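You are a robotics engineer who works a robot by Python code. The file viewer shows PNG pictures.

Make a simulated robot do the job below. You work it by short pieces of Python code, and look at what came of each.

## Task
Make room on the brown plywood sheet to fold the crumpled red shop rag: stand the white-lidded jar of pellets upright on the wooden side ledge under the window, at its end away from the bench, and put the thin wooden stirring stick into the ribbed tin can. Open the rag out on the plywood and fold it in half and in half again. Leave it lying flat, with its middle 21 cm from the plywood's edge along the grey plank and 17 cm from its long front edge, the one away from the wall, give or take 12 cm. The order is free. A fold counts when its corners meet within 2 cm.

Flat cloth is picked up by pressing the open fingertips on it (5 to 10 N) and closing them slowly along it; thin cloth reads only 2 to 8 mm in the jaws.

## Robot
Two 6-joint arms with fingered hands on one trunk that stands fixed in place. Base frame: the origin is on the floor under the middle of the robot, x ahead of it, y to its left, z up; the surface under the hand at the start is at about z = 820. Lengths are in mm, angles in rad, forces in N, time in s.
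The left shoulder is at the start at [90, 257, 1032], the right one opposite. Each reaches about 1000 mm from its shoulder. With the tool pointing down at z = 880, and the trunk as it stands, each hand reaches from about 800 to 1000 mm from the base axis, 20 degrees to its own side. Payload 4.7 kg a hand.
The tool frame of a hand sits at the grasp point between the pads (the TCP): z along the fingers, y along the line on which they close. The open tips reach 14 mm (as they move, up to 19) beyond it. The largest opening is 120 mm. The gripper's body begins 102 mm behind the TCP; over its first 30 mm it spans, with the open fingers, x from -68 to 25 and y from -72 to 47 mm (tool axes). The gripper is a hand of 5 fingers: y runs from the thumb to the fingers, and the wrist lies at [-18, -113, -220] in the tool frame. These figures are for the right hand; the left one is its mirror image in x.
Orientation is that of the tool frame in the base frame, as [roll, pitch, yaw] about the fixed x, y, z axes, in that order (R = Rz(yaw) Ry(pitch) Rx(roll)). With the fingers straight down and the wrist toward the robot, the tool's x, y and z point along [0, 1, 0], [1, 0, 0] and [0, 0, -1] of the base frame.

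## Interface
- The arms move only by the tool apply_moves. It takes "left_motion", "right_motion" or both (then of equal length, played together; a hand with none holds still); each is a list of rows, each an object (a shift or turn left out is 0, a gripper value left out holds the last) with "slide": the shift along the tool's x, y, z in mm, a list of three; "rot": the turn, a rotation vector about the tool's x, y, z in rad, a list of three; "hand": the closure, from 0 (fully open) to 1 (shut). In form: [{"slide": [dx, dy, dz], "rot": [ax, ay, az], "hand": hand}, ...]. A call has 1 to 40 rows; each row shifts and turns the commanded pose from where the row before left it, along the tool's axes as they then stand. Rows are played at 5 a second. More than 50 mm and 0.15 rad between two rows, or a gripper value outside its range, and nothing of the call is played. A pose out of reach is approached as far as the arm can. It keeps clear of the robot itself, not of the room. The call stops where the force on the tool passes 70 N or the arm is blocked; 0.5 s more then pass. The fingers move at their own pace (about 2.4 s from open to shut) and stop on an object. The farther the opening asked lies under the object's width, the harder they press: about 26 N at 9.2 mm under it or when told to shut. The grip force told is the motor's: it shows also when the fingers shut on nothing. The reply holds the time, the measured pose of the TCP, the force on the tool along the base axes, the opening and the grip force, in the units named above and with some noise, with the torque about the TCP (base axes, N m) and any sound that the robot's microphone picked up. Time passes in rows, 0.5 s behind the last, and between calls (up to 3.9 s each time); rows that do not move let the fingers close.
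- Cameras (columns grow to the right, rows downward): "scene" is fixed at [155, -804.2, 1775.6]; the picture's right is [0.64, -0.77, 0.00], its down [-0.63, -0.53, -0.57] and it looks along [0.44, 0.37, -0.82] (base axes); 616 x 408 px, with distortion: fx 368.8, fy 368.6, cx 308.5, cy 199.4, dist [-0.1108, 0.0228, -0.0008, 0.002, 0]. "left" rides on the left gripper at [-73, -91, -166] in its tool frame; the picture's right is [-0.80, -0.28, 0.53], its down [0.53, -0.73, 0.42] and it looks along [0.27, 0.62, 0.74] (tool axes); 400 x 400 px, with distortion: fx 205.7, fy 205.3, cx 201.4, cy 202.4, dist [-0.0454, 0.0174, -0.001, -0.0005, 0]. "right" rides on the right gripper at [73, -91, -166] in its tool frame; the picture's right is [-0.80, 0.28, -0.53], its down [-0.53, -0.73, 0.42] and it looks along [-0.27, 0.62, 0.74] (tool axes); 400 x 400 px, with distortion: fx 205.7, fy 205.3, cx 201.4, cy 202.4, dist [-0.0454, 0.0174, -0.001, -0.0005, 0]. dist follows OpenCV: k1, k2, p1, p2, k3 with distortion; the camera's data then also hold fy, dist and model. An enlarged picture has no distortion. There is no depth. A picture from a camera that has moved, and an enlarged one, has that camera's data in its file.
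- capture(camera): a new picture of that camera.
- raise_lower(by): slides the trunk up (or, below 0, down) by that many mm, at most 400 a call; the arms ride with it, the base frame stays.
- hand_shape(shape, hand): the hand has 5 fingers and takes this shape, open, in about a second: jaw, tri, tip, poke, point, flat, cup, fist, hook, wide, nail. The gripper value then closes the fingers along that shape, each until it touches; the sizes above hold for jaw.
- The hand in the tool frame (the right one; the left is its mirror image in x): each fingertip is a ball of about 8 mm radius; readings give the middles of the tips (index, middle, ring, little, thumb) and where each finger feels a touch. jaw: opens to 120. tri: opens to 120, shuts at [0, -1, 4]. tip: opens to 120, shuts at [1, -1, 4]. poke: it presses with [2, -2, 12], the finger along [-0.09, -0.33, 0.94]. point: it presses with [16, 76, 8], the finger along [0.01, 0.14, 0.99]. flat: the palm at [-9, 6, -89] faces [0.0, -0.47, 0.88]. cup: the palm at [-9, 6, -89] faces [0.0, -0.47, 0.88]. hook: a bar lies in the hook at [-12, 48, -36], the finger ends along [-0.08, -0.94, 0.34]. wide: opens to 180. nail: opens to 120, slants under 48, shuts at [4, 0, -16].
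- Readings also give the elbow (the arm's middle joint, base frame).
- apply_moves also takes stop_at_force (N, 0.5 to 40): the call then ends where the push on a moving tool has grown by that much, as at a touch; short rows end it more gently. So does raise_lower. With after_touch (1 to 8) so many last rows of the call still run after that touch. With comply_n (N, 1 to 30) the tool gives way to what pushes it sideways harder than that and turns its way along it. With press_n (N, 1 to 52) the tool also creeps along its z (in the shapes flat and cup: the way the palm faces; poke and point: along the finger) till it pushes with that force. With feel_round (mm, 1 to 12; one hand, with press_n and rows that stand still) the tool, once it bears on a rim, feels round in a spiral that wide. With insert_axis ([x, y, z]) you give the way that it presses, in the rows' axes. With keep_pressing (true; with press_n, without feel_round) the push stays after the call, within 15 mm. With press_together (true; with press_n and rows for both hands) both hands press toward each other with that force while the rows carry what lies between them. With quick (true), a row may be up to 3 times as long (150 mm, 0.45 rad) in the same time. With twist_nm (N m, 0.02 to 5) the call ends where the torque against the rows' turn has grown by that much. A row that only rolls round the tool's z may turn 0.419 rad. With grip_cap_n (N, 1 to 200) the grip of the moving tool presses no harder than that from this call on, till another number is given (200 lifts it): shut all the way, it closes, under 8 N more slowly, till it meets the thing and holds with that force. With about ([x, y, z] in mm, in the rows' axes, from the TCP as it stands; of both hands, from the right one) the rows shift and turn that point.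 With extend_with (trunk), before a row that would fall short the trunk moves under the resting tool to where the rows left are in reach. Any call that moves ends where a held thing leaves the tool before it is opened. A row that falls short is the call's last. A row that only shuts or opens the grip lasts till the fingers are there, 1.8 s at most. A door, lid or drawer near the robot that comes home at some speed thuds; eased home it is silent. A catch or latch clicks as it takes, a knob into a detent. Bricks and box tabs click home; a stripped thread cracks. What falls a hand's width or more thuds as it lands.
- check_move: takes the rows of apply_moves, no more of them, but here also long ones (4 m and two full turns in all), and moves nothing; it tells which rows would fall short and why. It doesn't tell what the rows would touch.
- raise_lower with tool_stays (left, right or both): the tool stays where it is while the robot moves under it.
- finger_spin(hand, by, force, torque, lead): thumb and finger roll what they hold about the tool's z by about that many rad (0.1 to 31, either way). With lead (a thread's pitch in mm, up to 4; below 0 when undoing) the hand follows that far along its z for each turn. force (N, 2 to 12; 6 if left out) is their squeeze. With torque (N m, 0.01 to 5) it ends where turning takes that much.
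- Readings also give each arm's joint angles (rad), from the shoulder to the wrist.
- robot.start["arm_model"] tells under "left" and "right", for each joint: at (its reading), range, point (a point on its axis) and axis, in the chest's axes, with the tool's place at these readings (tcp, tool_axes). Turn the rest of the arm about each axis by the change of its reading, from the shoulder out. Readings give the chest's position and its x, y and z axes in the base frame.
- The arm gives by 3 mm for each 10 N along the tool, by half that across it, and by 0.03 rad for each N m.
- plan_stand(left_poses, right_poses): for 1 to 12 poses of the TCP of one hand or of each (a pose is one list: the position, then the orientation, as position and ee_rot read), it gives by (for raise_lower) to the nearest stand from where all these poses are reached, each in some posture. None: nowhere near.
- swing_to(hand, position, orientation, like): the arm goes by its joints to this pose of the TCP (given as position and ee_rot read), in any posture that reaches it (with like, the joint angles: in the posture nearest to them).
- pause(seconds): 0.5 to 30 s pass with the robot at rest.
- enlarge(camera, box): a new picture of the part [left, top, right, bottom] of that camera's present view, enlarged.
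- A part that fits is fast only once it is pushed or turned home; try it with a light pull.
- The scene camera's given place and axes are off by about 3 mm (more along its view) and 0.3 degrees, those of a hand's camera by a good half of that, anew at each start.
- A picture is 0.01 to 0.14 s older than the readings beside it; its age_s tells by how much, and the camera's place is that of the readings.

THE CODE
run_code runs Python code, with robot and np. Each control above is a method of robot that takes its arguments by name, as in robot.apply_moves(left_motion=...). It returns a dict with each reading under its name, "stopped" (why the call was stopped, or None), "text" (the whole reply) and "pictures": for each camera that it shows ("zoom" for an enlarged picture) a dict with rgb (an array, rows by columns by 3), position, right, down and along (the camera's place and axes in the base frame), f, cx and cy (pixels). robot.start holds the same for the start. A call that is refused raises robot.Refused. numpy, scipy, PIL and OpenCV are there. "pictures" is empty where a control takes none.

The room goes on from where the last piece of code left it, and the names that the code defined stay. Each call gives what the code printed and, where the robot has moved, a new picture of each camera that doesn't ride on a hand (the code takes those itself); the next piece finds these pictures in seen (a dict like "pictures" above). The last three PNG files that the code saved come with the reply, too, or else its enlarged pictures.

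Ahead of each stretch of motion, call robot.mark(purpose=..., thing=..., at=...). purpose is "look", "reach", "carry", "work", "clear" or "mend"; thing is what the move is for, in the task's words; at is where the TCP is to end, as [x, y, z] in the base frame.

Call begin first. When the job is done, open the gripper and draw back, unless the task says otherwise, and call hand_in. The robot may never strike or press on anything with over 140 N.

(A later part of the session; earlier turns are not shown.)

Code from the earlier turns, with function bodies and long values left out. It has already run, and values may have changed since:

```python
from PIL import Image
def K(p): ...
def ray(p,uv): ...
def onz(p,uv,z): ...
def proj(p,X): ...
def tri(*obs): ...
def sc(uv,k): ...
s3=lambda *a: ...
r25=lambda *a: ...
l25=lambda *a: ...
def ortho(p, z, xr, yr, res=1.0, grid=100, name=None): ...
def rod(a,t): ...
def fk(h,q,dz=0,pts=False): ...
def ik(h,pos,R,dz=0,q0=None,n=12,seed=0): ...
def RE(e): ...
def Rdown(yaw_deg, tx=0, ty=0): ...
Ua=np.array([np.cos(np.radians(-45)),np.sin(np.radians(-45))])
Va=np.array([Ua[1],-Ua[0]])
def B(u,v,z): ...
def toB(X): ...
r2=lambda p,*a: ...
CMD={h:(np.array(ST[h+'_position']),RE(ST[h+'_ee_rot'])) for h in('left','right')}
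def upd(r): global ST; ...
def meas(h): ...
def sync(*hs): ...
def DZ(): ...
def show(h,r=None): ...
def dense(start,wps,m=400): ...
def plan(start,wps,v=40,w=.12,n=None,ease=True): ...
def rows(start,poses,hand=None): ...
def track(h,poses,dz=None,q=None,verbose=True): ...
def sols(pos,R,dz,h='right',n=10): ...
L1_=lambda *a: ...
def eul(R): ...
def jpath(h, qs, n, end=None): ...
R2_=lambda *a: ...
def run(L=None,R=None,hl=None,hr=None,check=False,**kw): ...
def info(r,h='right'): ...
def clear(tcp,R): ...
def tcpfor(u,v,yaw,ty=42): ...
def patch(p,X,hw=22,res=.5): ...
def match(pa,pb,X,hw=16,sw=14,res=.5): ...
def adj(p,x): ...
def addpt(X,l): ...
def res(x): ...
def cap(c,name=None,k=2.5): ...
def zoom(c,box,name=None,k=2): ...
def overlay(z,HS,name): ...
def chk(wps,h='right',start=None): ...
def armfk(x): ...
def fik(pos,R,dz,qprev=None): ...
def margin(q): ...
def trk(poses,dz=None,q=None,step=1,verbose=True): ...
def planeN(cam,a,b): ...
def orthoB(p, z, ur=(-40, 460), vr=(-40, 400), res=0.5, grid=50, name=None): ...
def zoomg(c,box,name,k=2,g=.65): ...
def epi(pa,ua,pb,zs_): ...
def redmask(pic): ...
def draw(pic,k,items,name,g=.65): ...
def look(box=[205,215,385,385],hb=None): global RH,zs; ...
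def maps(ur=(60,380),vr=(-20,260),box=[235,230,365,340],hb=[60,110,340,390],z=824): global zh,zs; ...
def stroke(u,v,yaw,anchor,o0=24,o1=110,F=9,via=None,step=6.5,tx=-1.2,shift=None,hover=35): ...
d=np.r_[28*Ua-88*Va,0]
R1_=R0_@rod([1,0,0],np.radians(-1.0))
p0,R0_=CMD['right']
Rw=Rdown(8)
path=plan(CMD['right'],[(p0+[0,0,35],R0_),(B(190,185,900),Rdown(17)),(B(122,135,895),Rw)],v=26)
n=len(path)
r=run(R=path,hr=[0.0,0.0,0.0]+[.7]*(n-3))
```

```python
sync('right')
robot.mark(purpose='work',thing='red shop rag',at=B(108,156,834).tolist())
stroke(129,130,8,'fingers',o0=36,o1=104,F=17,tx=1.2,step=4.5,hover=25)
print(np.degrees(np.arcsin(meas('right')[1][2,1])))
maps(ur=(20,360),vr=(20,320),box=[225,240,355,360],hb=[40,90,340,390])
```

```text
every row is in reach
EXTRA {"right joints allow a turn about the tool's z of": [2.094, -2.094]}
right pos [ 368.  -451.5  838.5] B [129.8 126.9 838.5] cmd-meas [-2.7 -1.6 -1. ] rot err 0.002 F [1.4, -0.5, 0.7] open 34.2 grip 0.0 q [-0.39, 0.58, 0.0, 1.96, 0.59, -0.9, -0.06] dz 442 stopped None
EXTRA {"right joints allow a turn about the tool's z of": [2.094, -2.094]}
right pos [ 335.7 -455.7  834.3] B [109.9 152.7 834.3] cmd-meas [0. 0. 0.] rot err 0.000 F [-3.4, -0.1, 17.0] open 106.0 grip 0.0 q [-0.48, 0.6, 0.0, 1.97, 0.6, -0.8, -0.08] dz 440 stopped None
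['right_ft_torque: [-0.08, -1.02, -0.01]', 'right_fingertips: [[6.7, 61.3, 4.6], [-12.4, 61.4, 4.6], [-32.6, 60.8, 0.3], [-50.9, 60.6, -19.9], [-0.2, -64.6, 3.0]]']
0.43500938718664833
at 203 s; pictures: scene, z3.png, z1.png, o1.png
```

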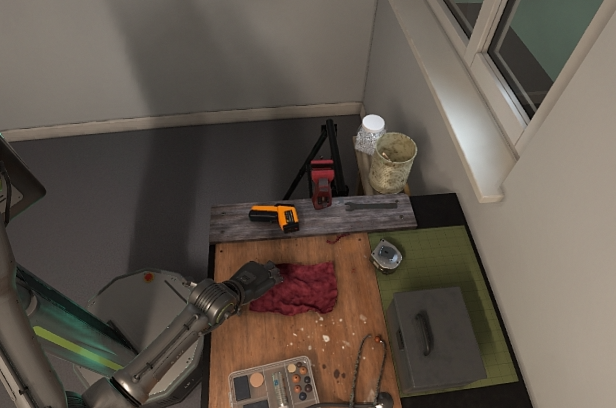

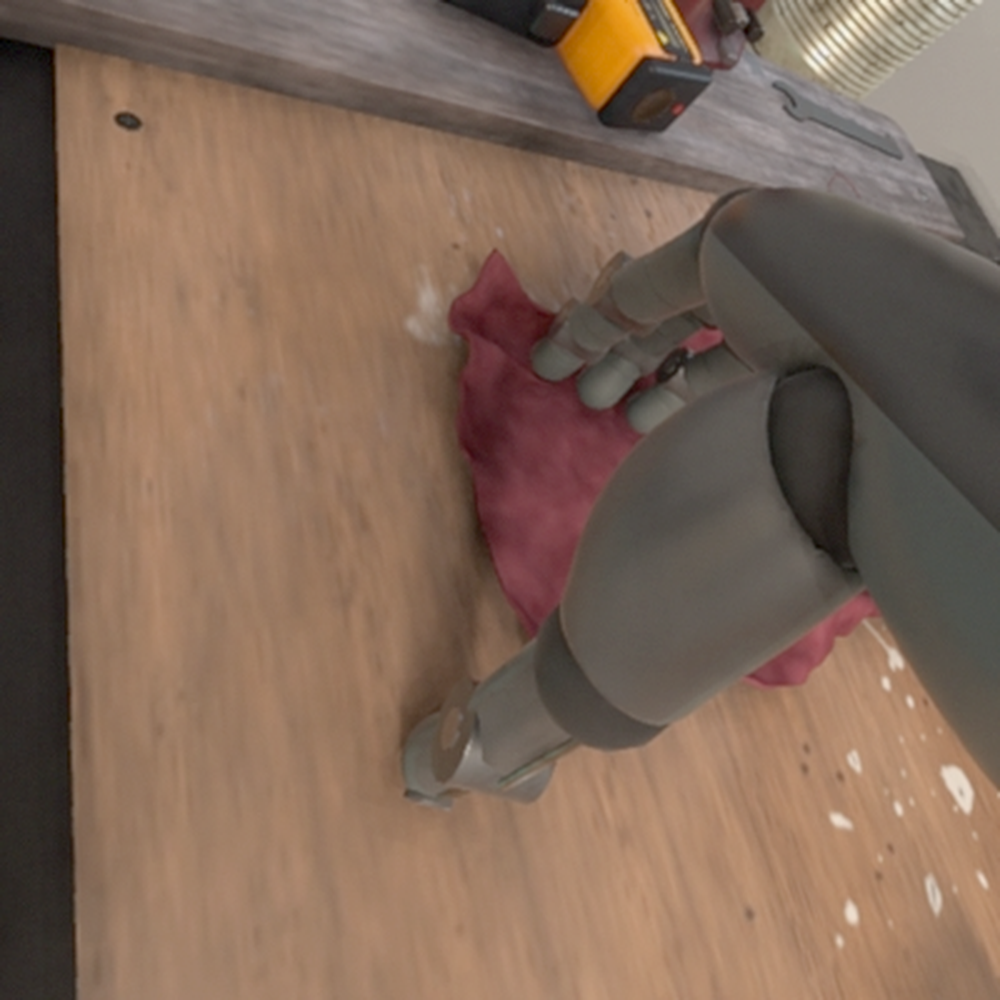

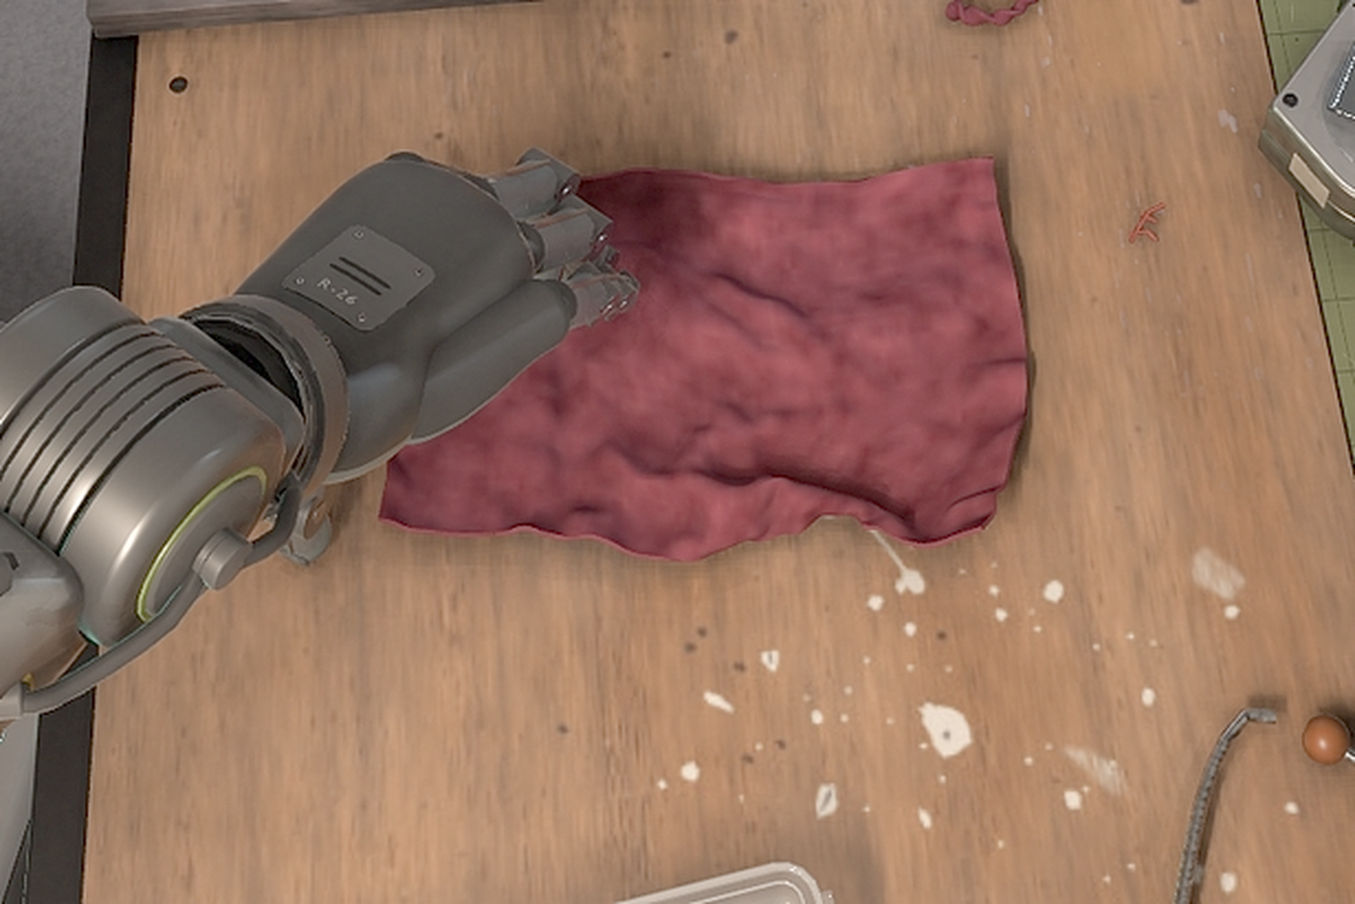

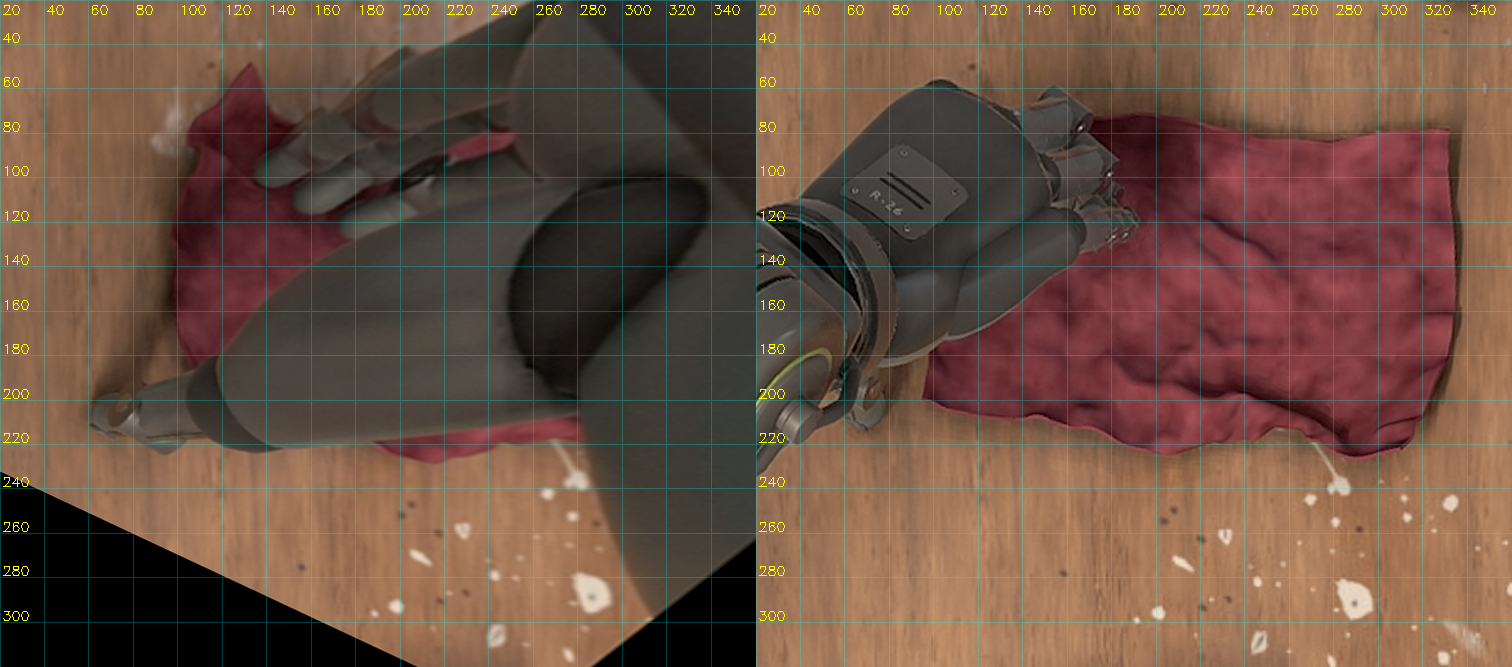

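```python
robot.mark(purpose='reach',thing='red shop rag',at=B(123,126,836).tolist())
p0,R0_=CMD['right'];Rw=Rdown(55)
path=plan(CMD['right'],[(p0+[0,0,30],R0_),(B(123,130,875),Rw)],v=22,w=.13)
n=len(path);r=run(R=path,hr=[0.1,0.1]+[.75]*(n-2));sync('right')
zh=zoomg('right',[60,110,340,390],'z2.png',2.5,.6)
robot.mark(purpose='work',thing='red shop rag',at=B(117,90,834).tolist())
stroke(123,126,55,'thumb',o0=30,o1=100,F=14,tx=-1.8,step=4.5,hover=20)
print(np.degrees(np.arcsin(meas('right')[1][2,1])))
maps(ur=(20,360),vr=(0,300),box=[225,230,355,350],hb=[40,90,340,390])
```

```text
EXTRA {"right joints allow a turn about the tool's z of": [2.793, -1.222]}
right pos [ 360.6 -450.6  866.6] B [123.9 131.5 866.6] cmd-meas [0.5 1.7 8.4] rot err 0.026 F [0.4, -0.9, -0.2] open 29.0 grip 0.1 q [-0.28, 0.76, 0.0, 1.83, 1.28, -1.12, -1.0] dz 440 stopped None
every row is in reach
EXTRA {"right joints allow a turn about the tool's z of": [2.967, -1.396]}
right pos [ 364.2 -445.9  837. ] B [123.1 125.7 837. ] cmd-meas [-0.3 -0.2  0.5] rot err 0.003 F [0.6, -1.0, 1.1] open 28.3 grip 0.1 q [-0.28, 0.7, 0.0, 1.75, 1.3, -1.08, -1.13] dz 440 stopped None
EXTRA {'right_touch': [None, [-10.1, 61.5, 14.0], None, None, None], "right joints allow a turn about the tool's z of": [2.967, -1.396]}
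right pos [ 383.1 -418.5  833.4] B [117.1  92.9 833.4] cmd-meas [0. 0. 0.] rot err 0.000 F [-1.3, -1.5, 15.0] open 100.2 grip 6.8 q [-0.23, 0.63, 0.0, 1.76, 1.18, -1.13, -1.06] dz 442 stopped None
['right_ft_torque: [-0.62, 0.39, 0.0]', 'right_fingertips: [[7.3, 54.0, 5.3], [-13.3, 59.9, 4.1], [-33.5, 54.6, -0.1], [-50.3, 56.3, -16.9], [-0.3, -63.8, 3.5]]', 'right_touch: [-, [-10.1, 61.5, 14.0], -, -, -]']
0.7788012936537011
at 211 s; pictures: scene, z3.png, z1.png, o1.png
```

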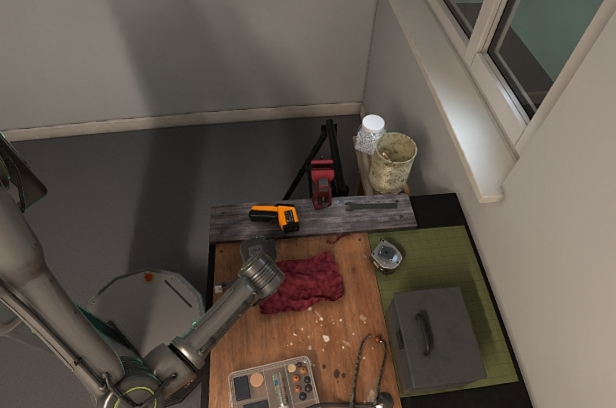

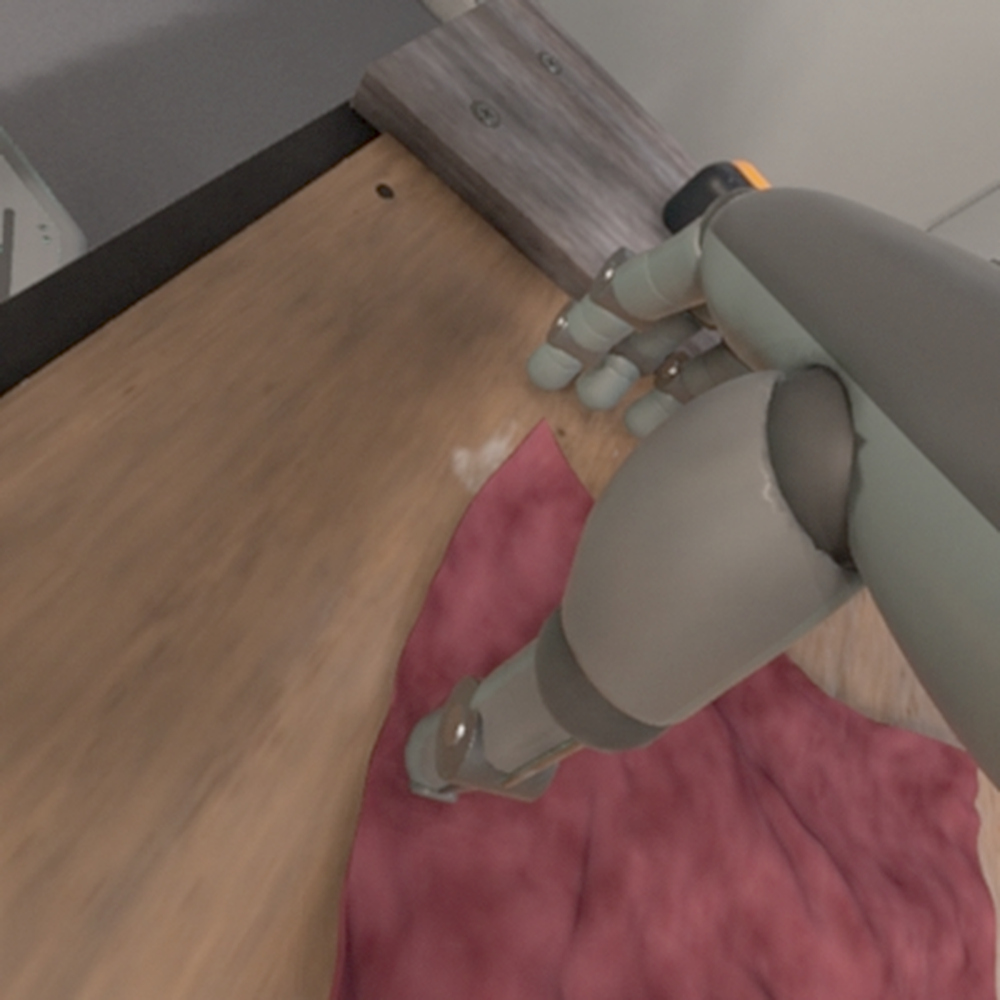

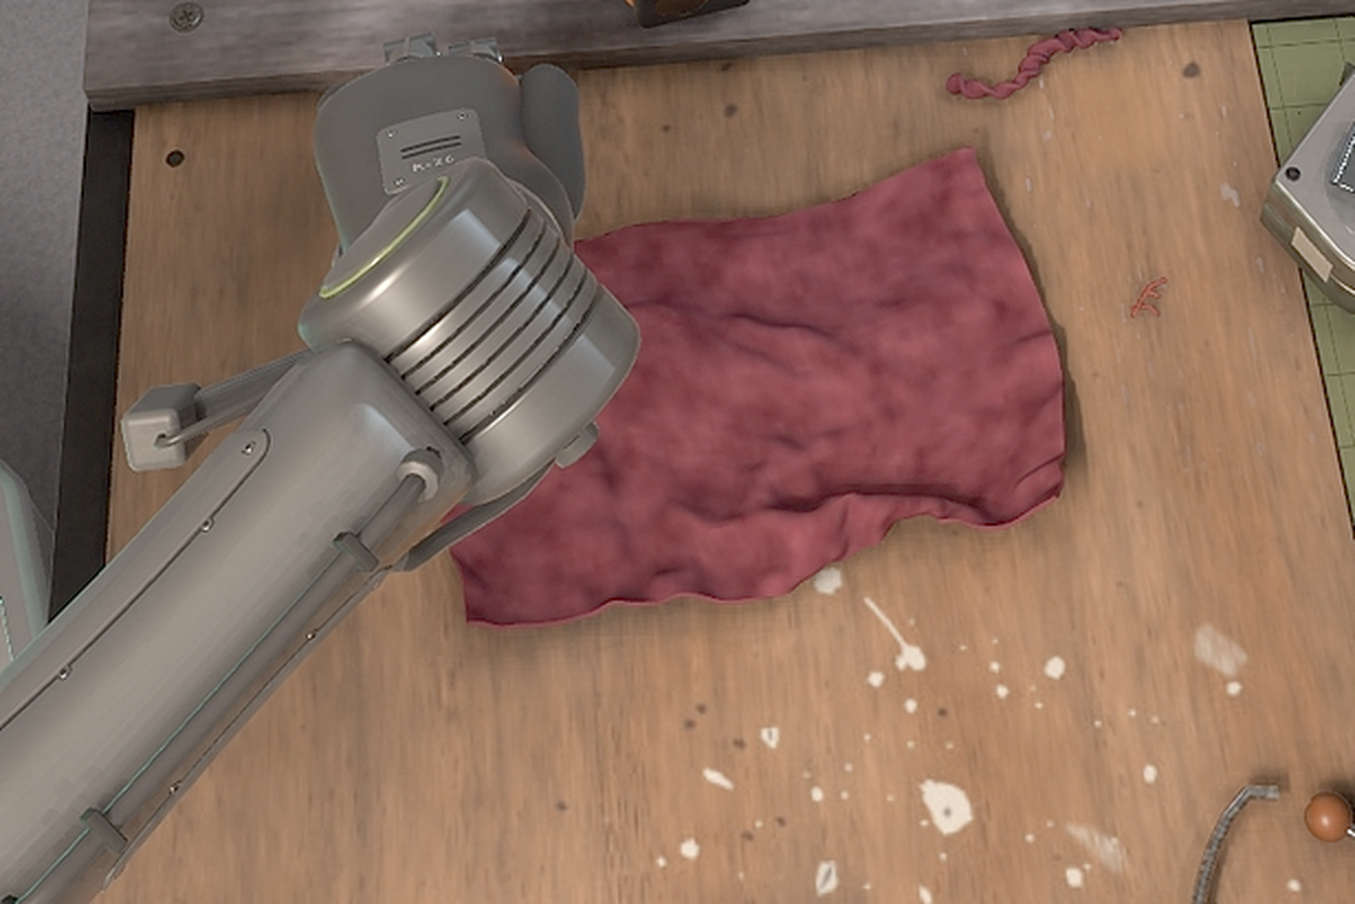

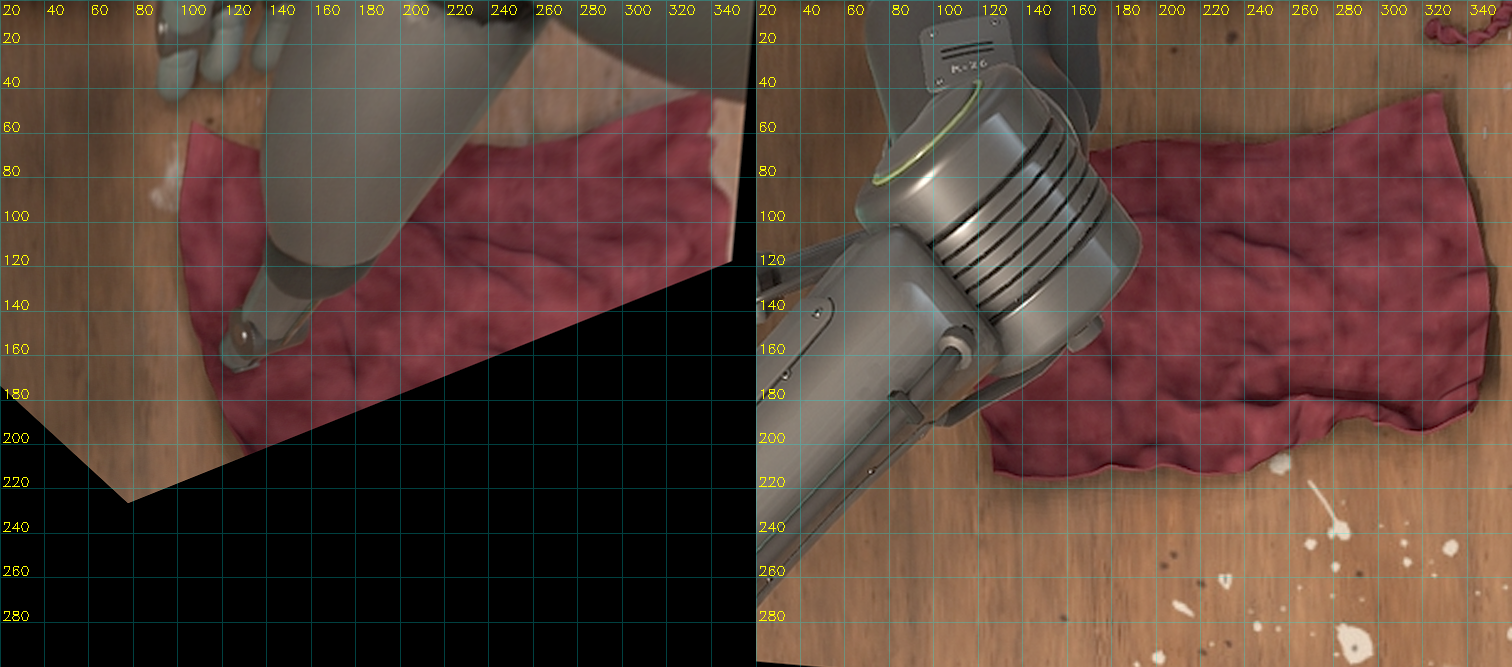

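```python
robot.mark(purpose='reach',thing='red shop rag',at=B(297,127,836).tolist())
p0,R0_=CMD['right'];Rw=Rdown(58)
path=plan(CMD['right'],[(p0+[0,0,30],R0_),(B(210,115,885),Rw),(B(296,127,872),Rw)],v=32,w=.13)
n=len(path);r=run(R=path,hr=[0.15,0.15]+[.7]*(n-2));sync('right')
zh=zoomg('right',[0,80,320,400],'z2.png',2.5,.6)
robot.mark(purpose='work',thing='red shop rag',at=B(304,160,834).tolist())
stroke(297,128,58,'fingers',o0=36,o1=104,F=18,tx=1.0,step=4.5,hover=18)
print(np.degrees(np.arcsin(meas('right')[1][2,1])))
maps(ur=(60,400),vr=(0,300),box=[235,230,365,350],hb=[40,90,340,390])
```

```text
EXTRA {"right joints allow a turn about the tool's z of": [3.142, -1.396]}
right pos [ 483.7 -569.3  864.8] B [294.9 128.4 864.8] cmd-meas [1.8 0.2 7.2] rot err 0.023 F [0.4, 0.2, -0.6] open 35.7 grip 0.0 q [0.06, 0.83, 0.0, 1.25, 1.51, -1.24, -1.4] dz 441 stopped None
every row is in reach
EXTRA {"right joints allow a turn about the tool's z of": [3.316, -1.571]}
right pos [ 486.1 -570.6  837.6] B [297.5 127.6 837.6] cmd-meas [-0.6  0.1 -0.1] rot err 0.007 F [-0.7, 0.2, -0.4] open 36.9 grip 0.1 q [0.09, 0.79, 0.0, 1.19, 1.43, -1.24, -1.43] dz 441 stopped None
EXTRA {'right_touch': [None, None, None, None, [2.8, -65.9, 12.4]], "right joints allow a turn about the tool's z of": [3.84, -1.571]}
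right pos [ 469.3 -598.   833.1] B [305.  158.9 833.1] cmd-meas [0. 0. 0.] rot err 0.000 F [-2.2, 0.1, 20.2] open 106.9 grip 14.0 q [0.08, 0.82, 0.0, 1.09, 1.53, -1.23, -1.56] dz 441 stopped None
['right_ft_torque: [0.46, -0.41, 0.08]', 'right_fingertips: [[7.8, 62.5, 5.0], [-12.4, 64.6, 4.4], [-32.6, 57.9, 0.2], [-50.2, 59.3, -18.5], [0.3, -60.0, 3.9]]', 'right_touch: [-, -, -, -, [2.8, -65.9, 12.4]]']
0.4923107233572408
at 219 s; pictures: scene, z3.png, z1.png, o1.png
```

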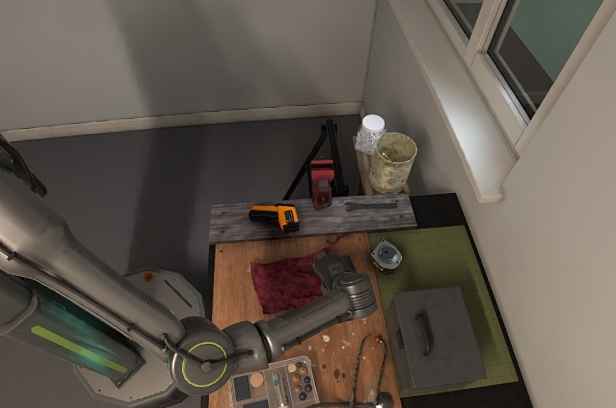

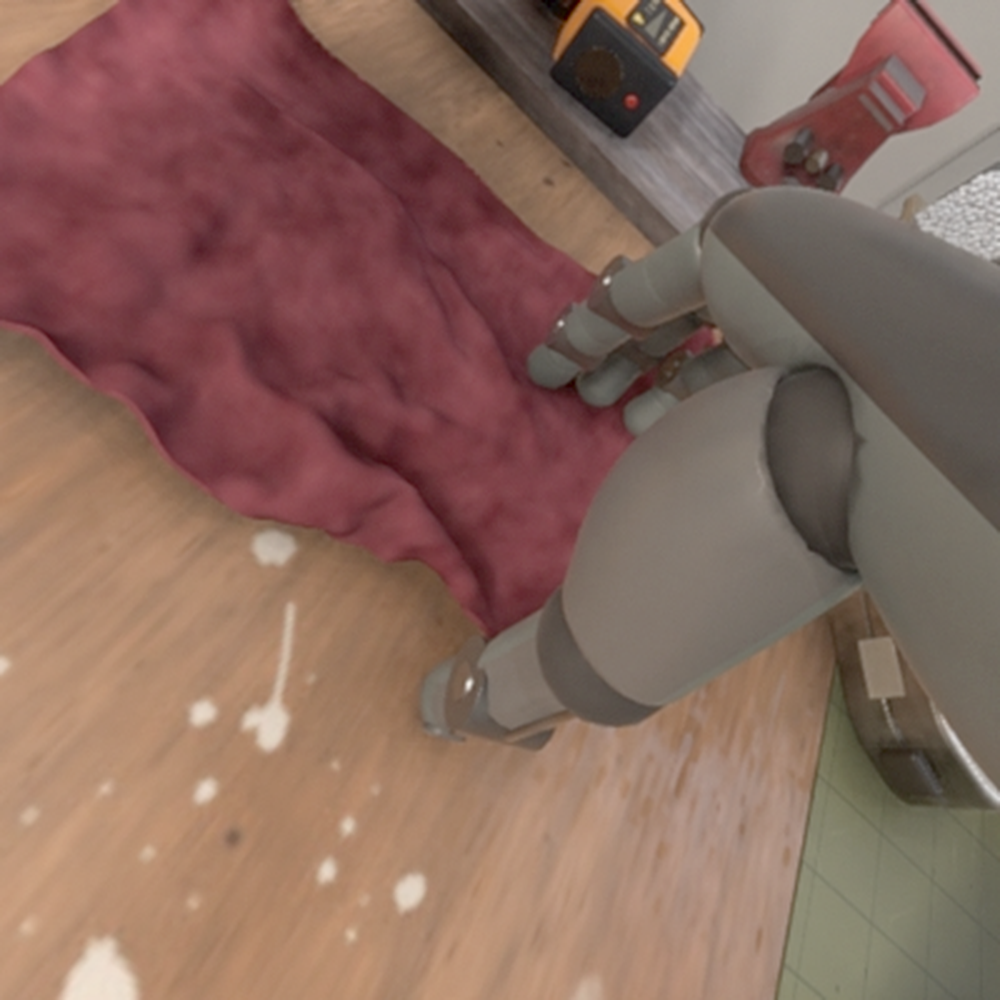

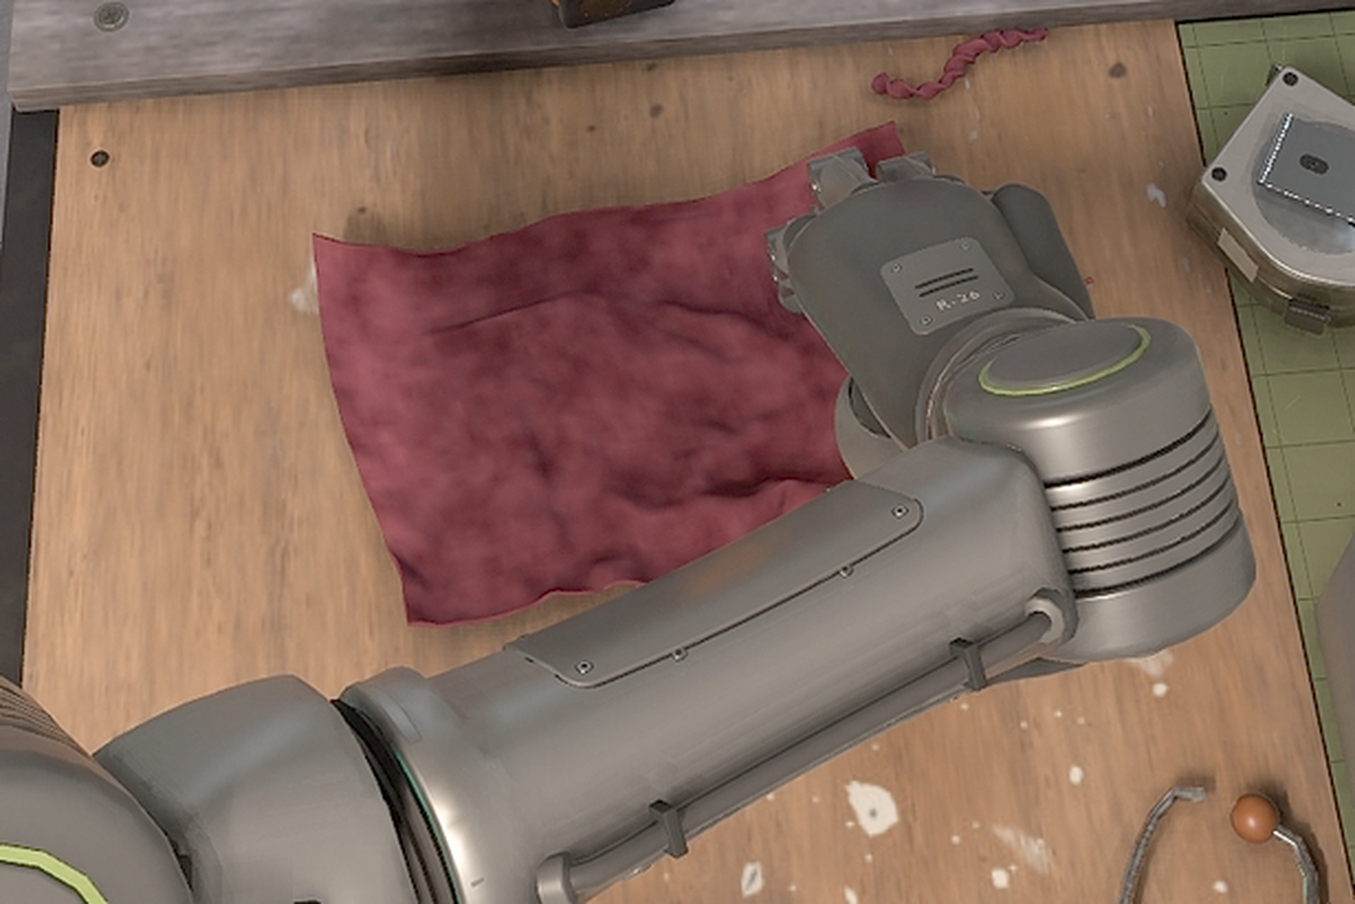

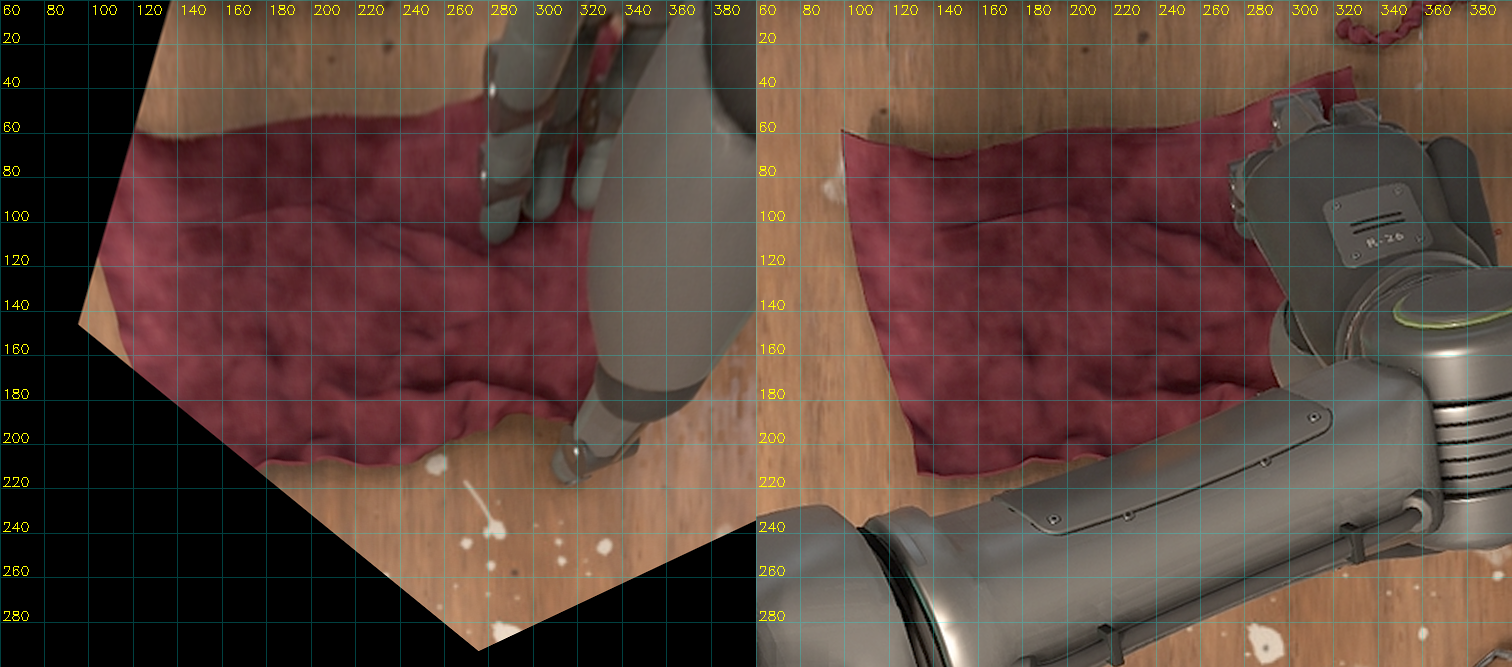

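```python
import inspect
p0,R0=CMD['right']
Rh=Rdown(-38);Ph=B(300,120,925)
path=plan(CMD['right'],[(p0+[0,0,40],R0),(Ph,Rh)],v=28,w=.13)
q,mn=trk(path,step=4);print(mn,len(path))
if run(R=path,check=True):
    robot.mark(purpose='reach',thing='red shop rag',at=Ph.tolist())
    n=len(path)
    r=run(R=path,hr=[1-107/120]*3+list(np.linspace(1-107/120,1-50/120,n-3)))
    sync('right');maps()
```

```text
[ 469.3 -598.   842.3] e0 mg0.77 jump0.02 [0.08, 0.83, 1.1, 1.54, -1.24, -1.54] el [ 135. -581. 1159.]
[ 470.2 -596.8  893.2] e0 mg0.83 jump0.16 [-0.05, 0.92, 1.39, 1.5, -1.02, -1.07] el [  82. -607. 1183.]
[ 475.1 -590.5  913.5] e0 mg0.82 jump0.22 [-0.16, 0.93, 1.64, 1.09, -0.83, -0.27] el [  44. -609. 1187.]
[ 483.9 -579.1  923.1] e0 mg0.70 jump0.16 [-0.15, 0.84, 1.82, 0.54, -1.01, 0.51] el [  43. -586. 1159.]
[ 493.3 -567.   925. ] e0 mg0.64 jump0.03 [-0.08, 0.72, 1.88, 0.24, -1.29, 0.87] el [  68. -548. 1120.]
0.6363270949323001 17
every row is in reach
EXTRA {"right joints allow a turn about the tool's z of": [1.047, -2.793]}
right pos [ 493.1 -564.2  916.6] B [297.9 118.2 916.6] cmd-meas [ 0.2 -2.8  8.4] rot err 0.027 F [-0.3, -0.2, -0.2] open 48.6 grip 0.0 q [-0.08, 0.69, 0.0, 1.88, 0.19, -1.31, 0.86] dz 440 stopped None
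at 223 s; pictures: scene, z3.png, z1.png, o1.png
```

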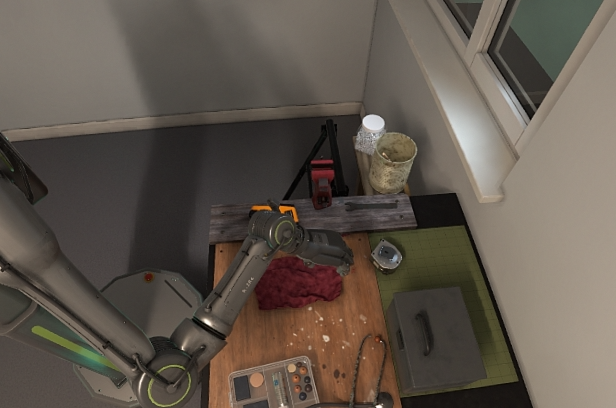

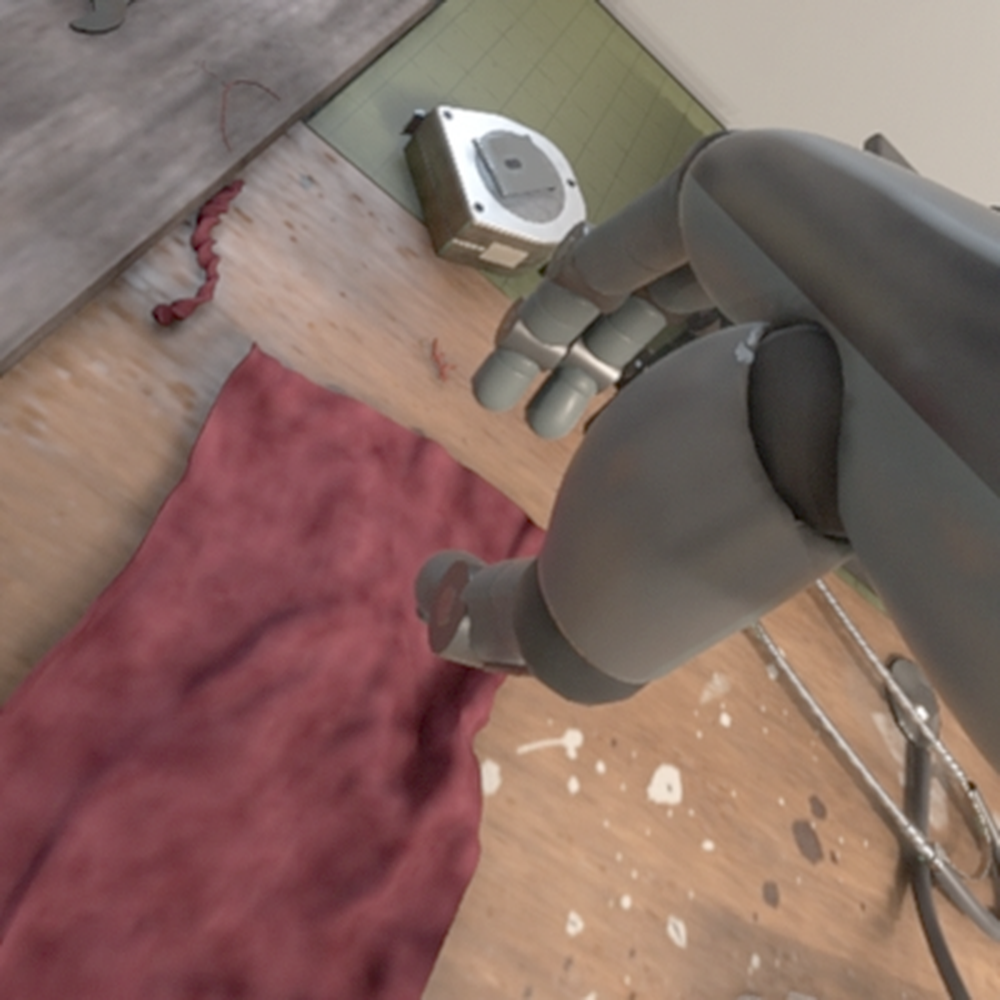

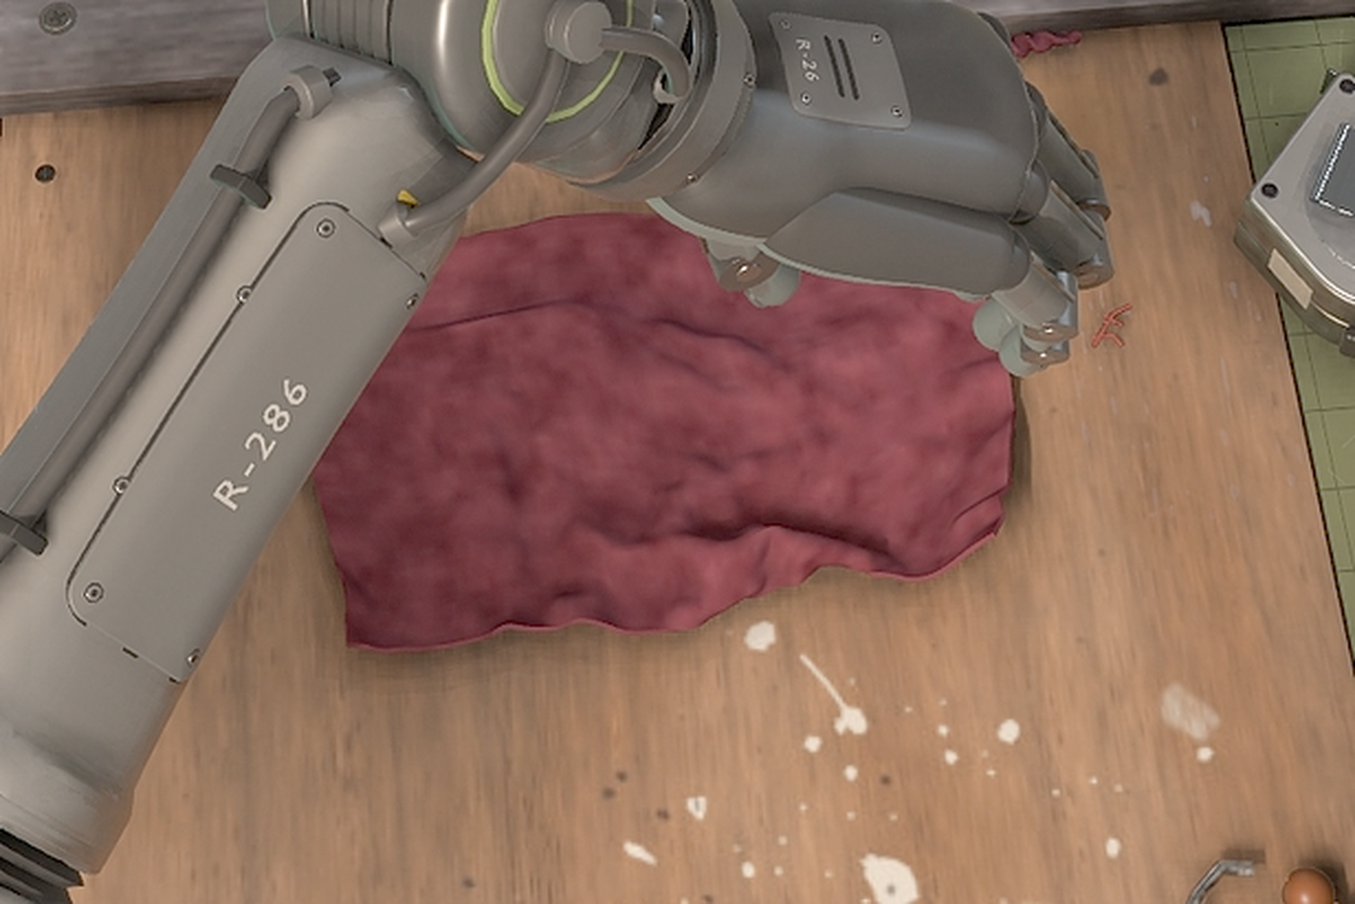

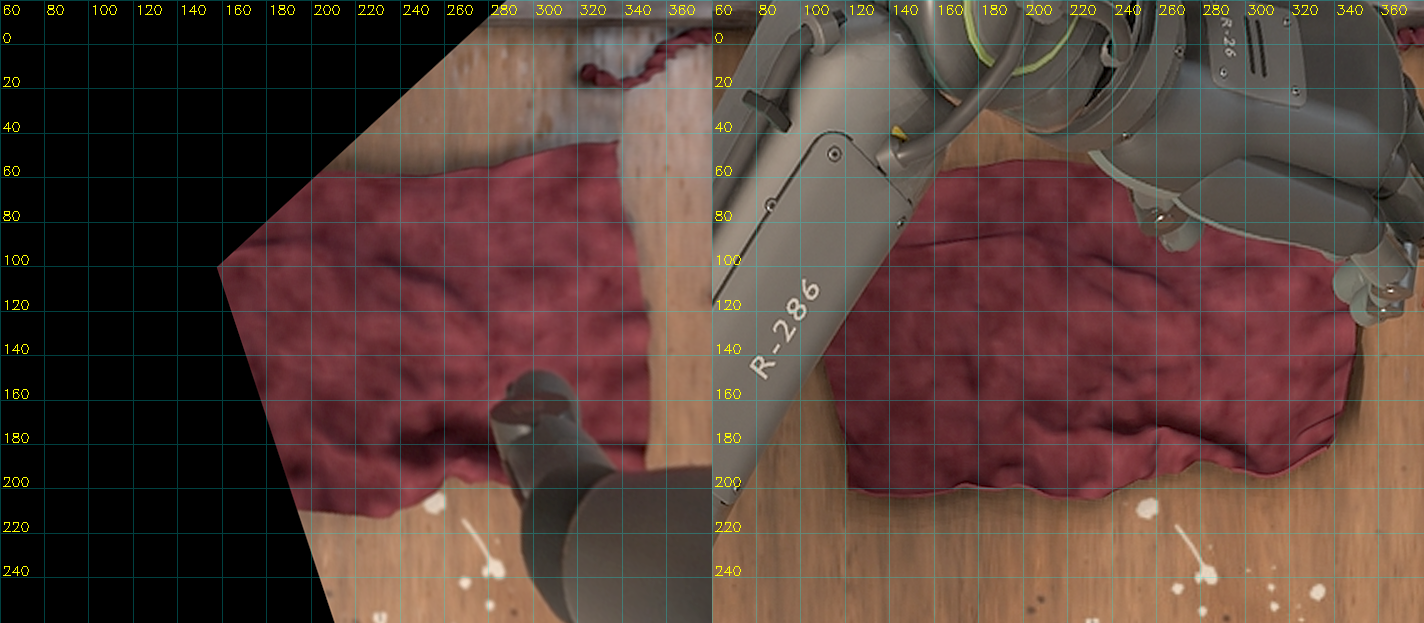

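```python
zA=zoomg('scene',[295,280,361,324],'z1.png',2.2,.55)
RH=cap('right','r.png')
im=(255*(RH['rgb']/255.)**.6).astype(np.uint8);Image.fromarray(im).resize((1000,1000),Image.LANCZOS).save('r.png')
print(toB(RH['position']))
```

```text
[ 197.9   53.2 1080.9]
at 223 s; pictures: z1.png, r.png
```

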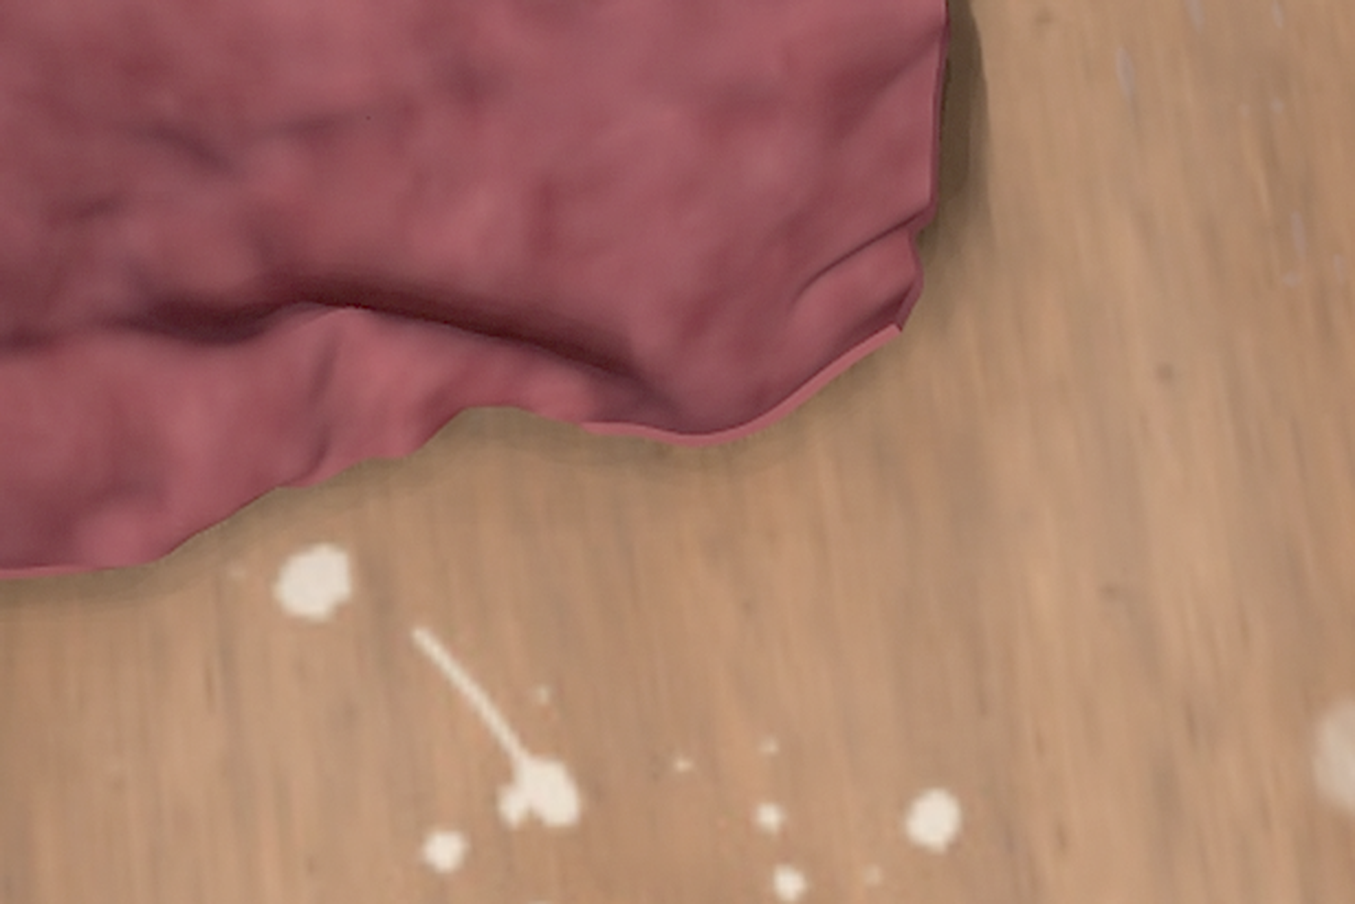

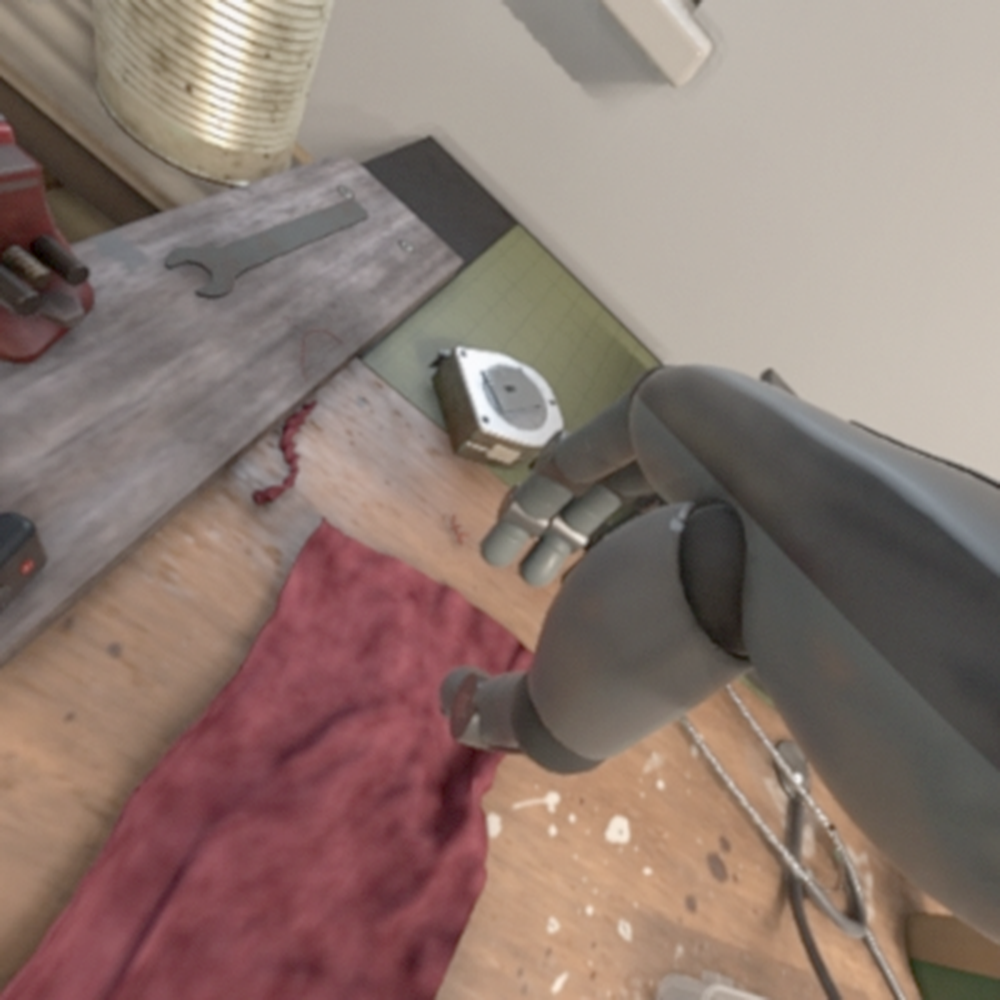

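```python
R=Rdown(-88,tx=-1.8);P=B(290,142,837.5)
path=plan(CMD['right'],[(P+[0,0,35],R),(P,R)],v=26)
q,mn=trk(path,step=3);print(mn)
q,mn2=trk([(B(322,171,834),R)],q=q)
if mn>.15 and mn2>.15:
    robot.mark(purpose='work',thing='red shop rag',at=B(322,171,834).tolist())
    r=stroke(290,142,-88,'thumb',o0=24,o1=112,F=15,tx=-1.8)
    maps()
```

```text
[ 491.2 -565.1  916.5] e0 mg0.64 jump0.03 [-0.07, 0.68, 1.87, 0.17, -1.33, 0.88] el [  72. -535. 1108.]
[ 479.1 -571.2  909.9] e0 mg0.50 jump0.08 [-0.05, 0.61, 1.87, 0.01, -1.5, 1.12] el [  82. -511. 1091.]
[ 471.8 -574.9  889.9] e0 mg0.35 jump0.08 [0.0, 0.53, 1.79, -0.13, -1.66, 1.36] el [ 105. -481. 1073.]
[ 470.7 -575.5  846. ] e0 mg0.36 jump0.05 [0.04, 0.46, 1.63, -0.22, -1.65, 1.51] el [ 121. -455. 1060.]
[ 470.7 -575.5  837.5] e0 mg0.38 jump0.02 [0.04, 0.45, 1.61, -0.23, -1.63, 1.52] el [ 121. -451. 1059.]
0.3100776143751831
[ 472.8 -618.6  834. ] e0 mg0.45 jump0.08 [0.05, 0.53, 1.53, -0.15, -1.55, 1.53] el [ 125. -481. 1075.]
every row is in reach
EXTRA {"right joints allow a turn about the tool's z of": [0.873, -4.189]}
right pos [ 469.7 -579.9  837.8] B [292.5 145.8 837.8] cmd-meas [ 1.   4.4 -0.3] rot err 0.004 F [-0.8, -0.4, 0.1] open 24.4 grip 0.0 q [0.03, 0.46, 0.0, 1.63, -0.22, -1.62, 1.52] dz 440 stopped None
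EXTRA {'right_touch': [None, [-10.3, 74.2, 13.8], None, None, None], "right joints allow a turn about the tool's z of": [1.745, -4.014]}
right pos [ 473.3 -624.8  832.4] B [326.8 175.  832.4] cmd-meas [0. 0. 0.] rot err 0.000 F [-1.3, -1.1, 10.5] open 112.8 grip 0.0 q [0.04, 0.55, 0.0, 1.53, -0.12, -1.55, 1.53] dz 441 stopped None
['right_ft_torque: [0.51, 0.01, 0.01]', 'right_fingertips: [[7.2, 65.4, 5.6], [-13.3, 70.4, 4.5], [-32.0, 65.2, 0.7], [-51.5, 62.9, -20.2], [2.7, -71.0, 2.2]]', 'right_touch: [-, [-10.3, 74.2, 13.8], -, -, -]']
at 231 s; pictures: scene, z3.png, z1.png, o1.png
```

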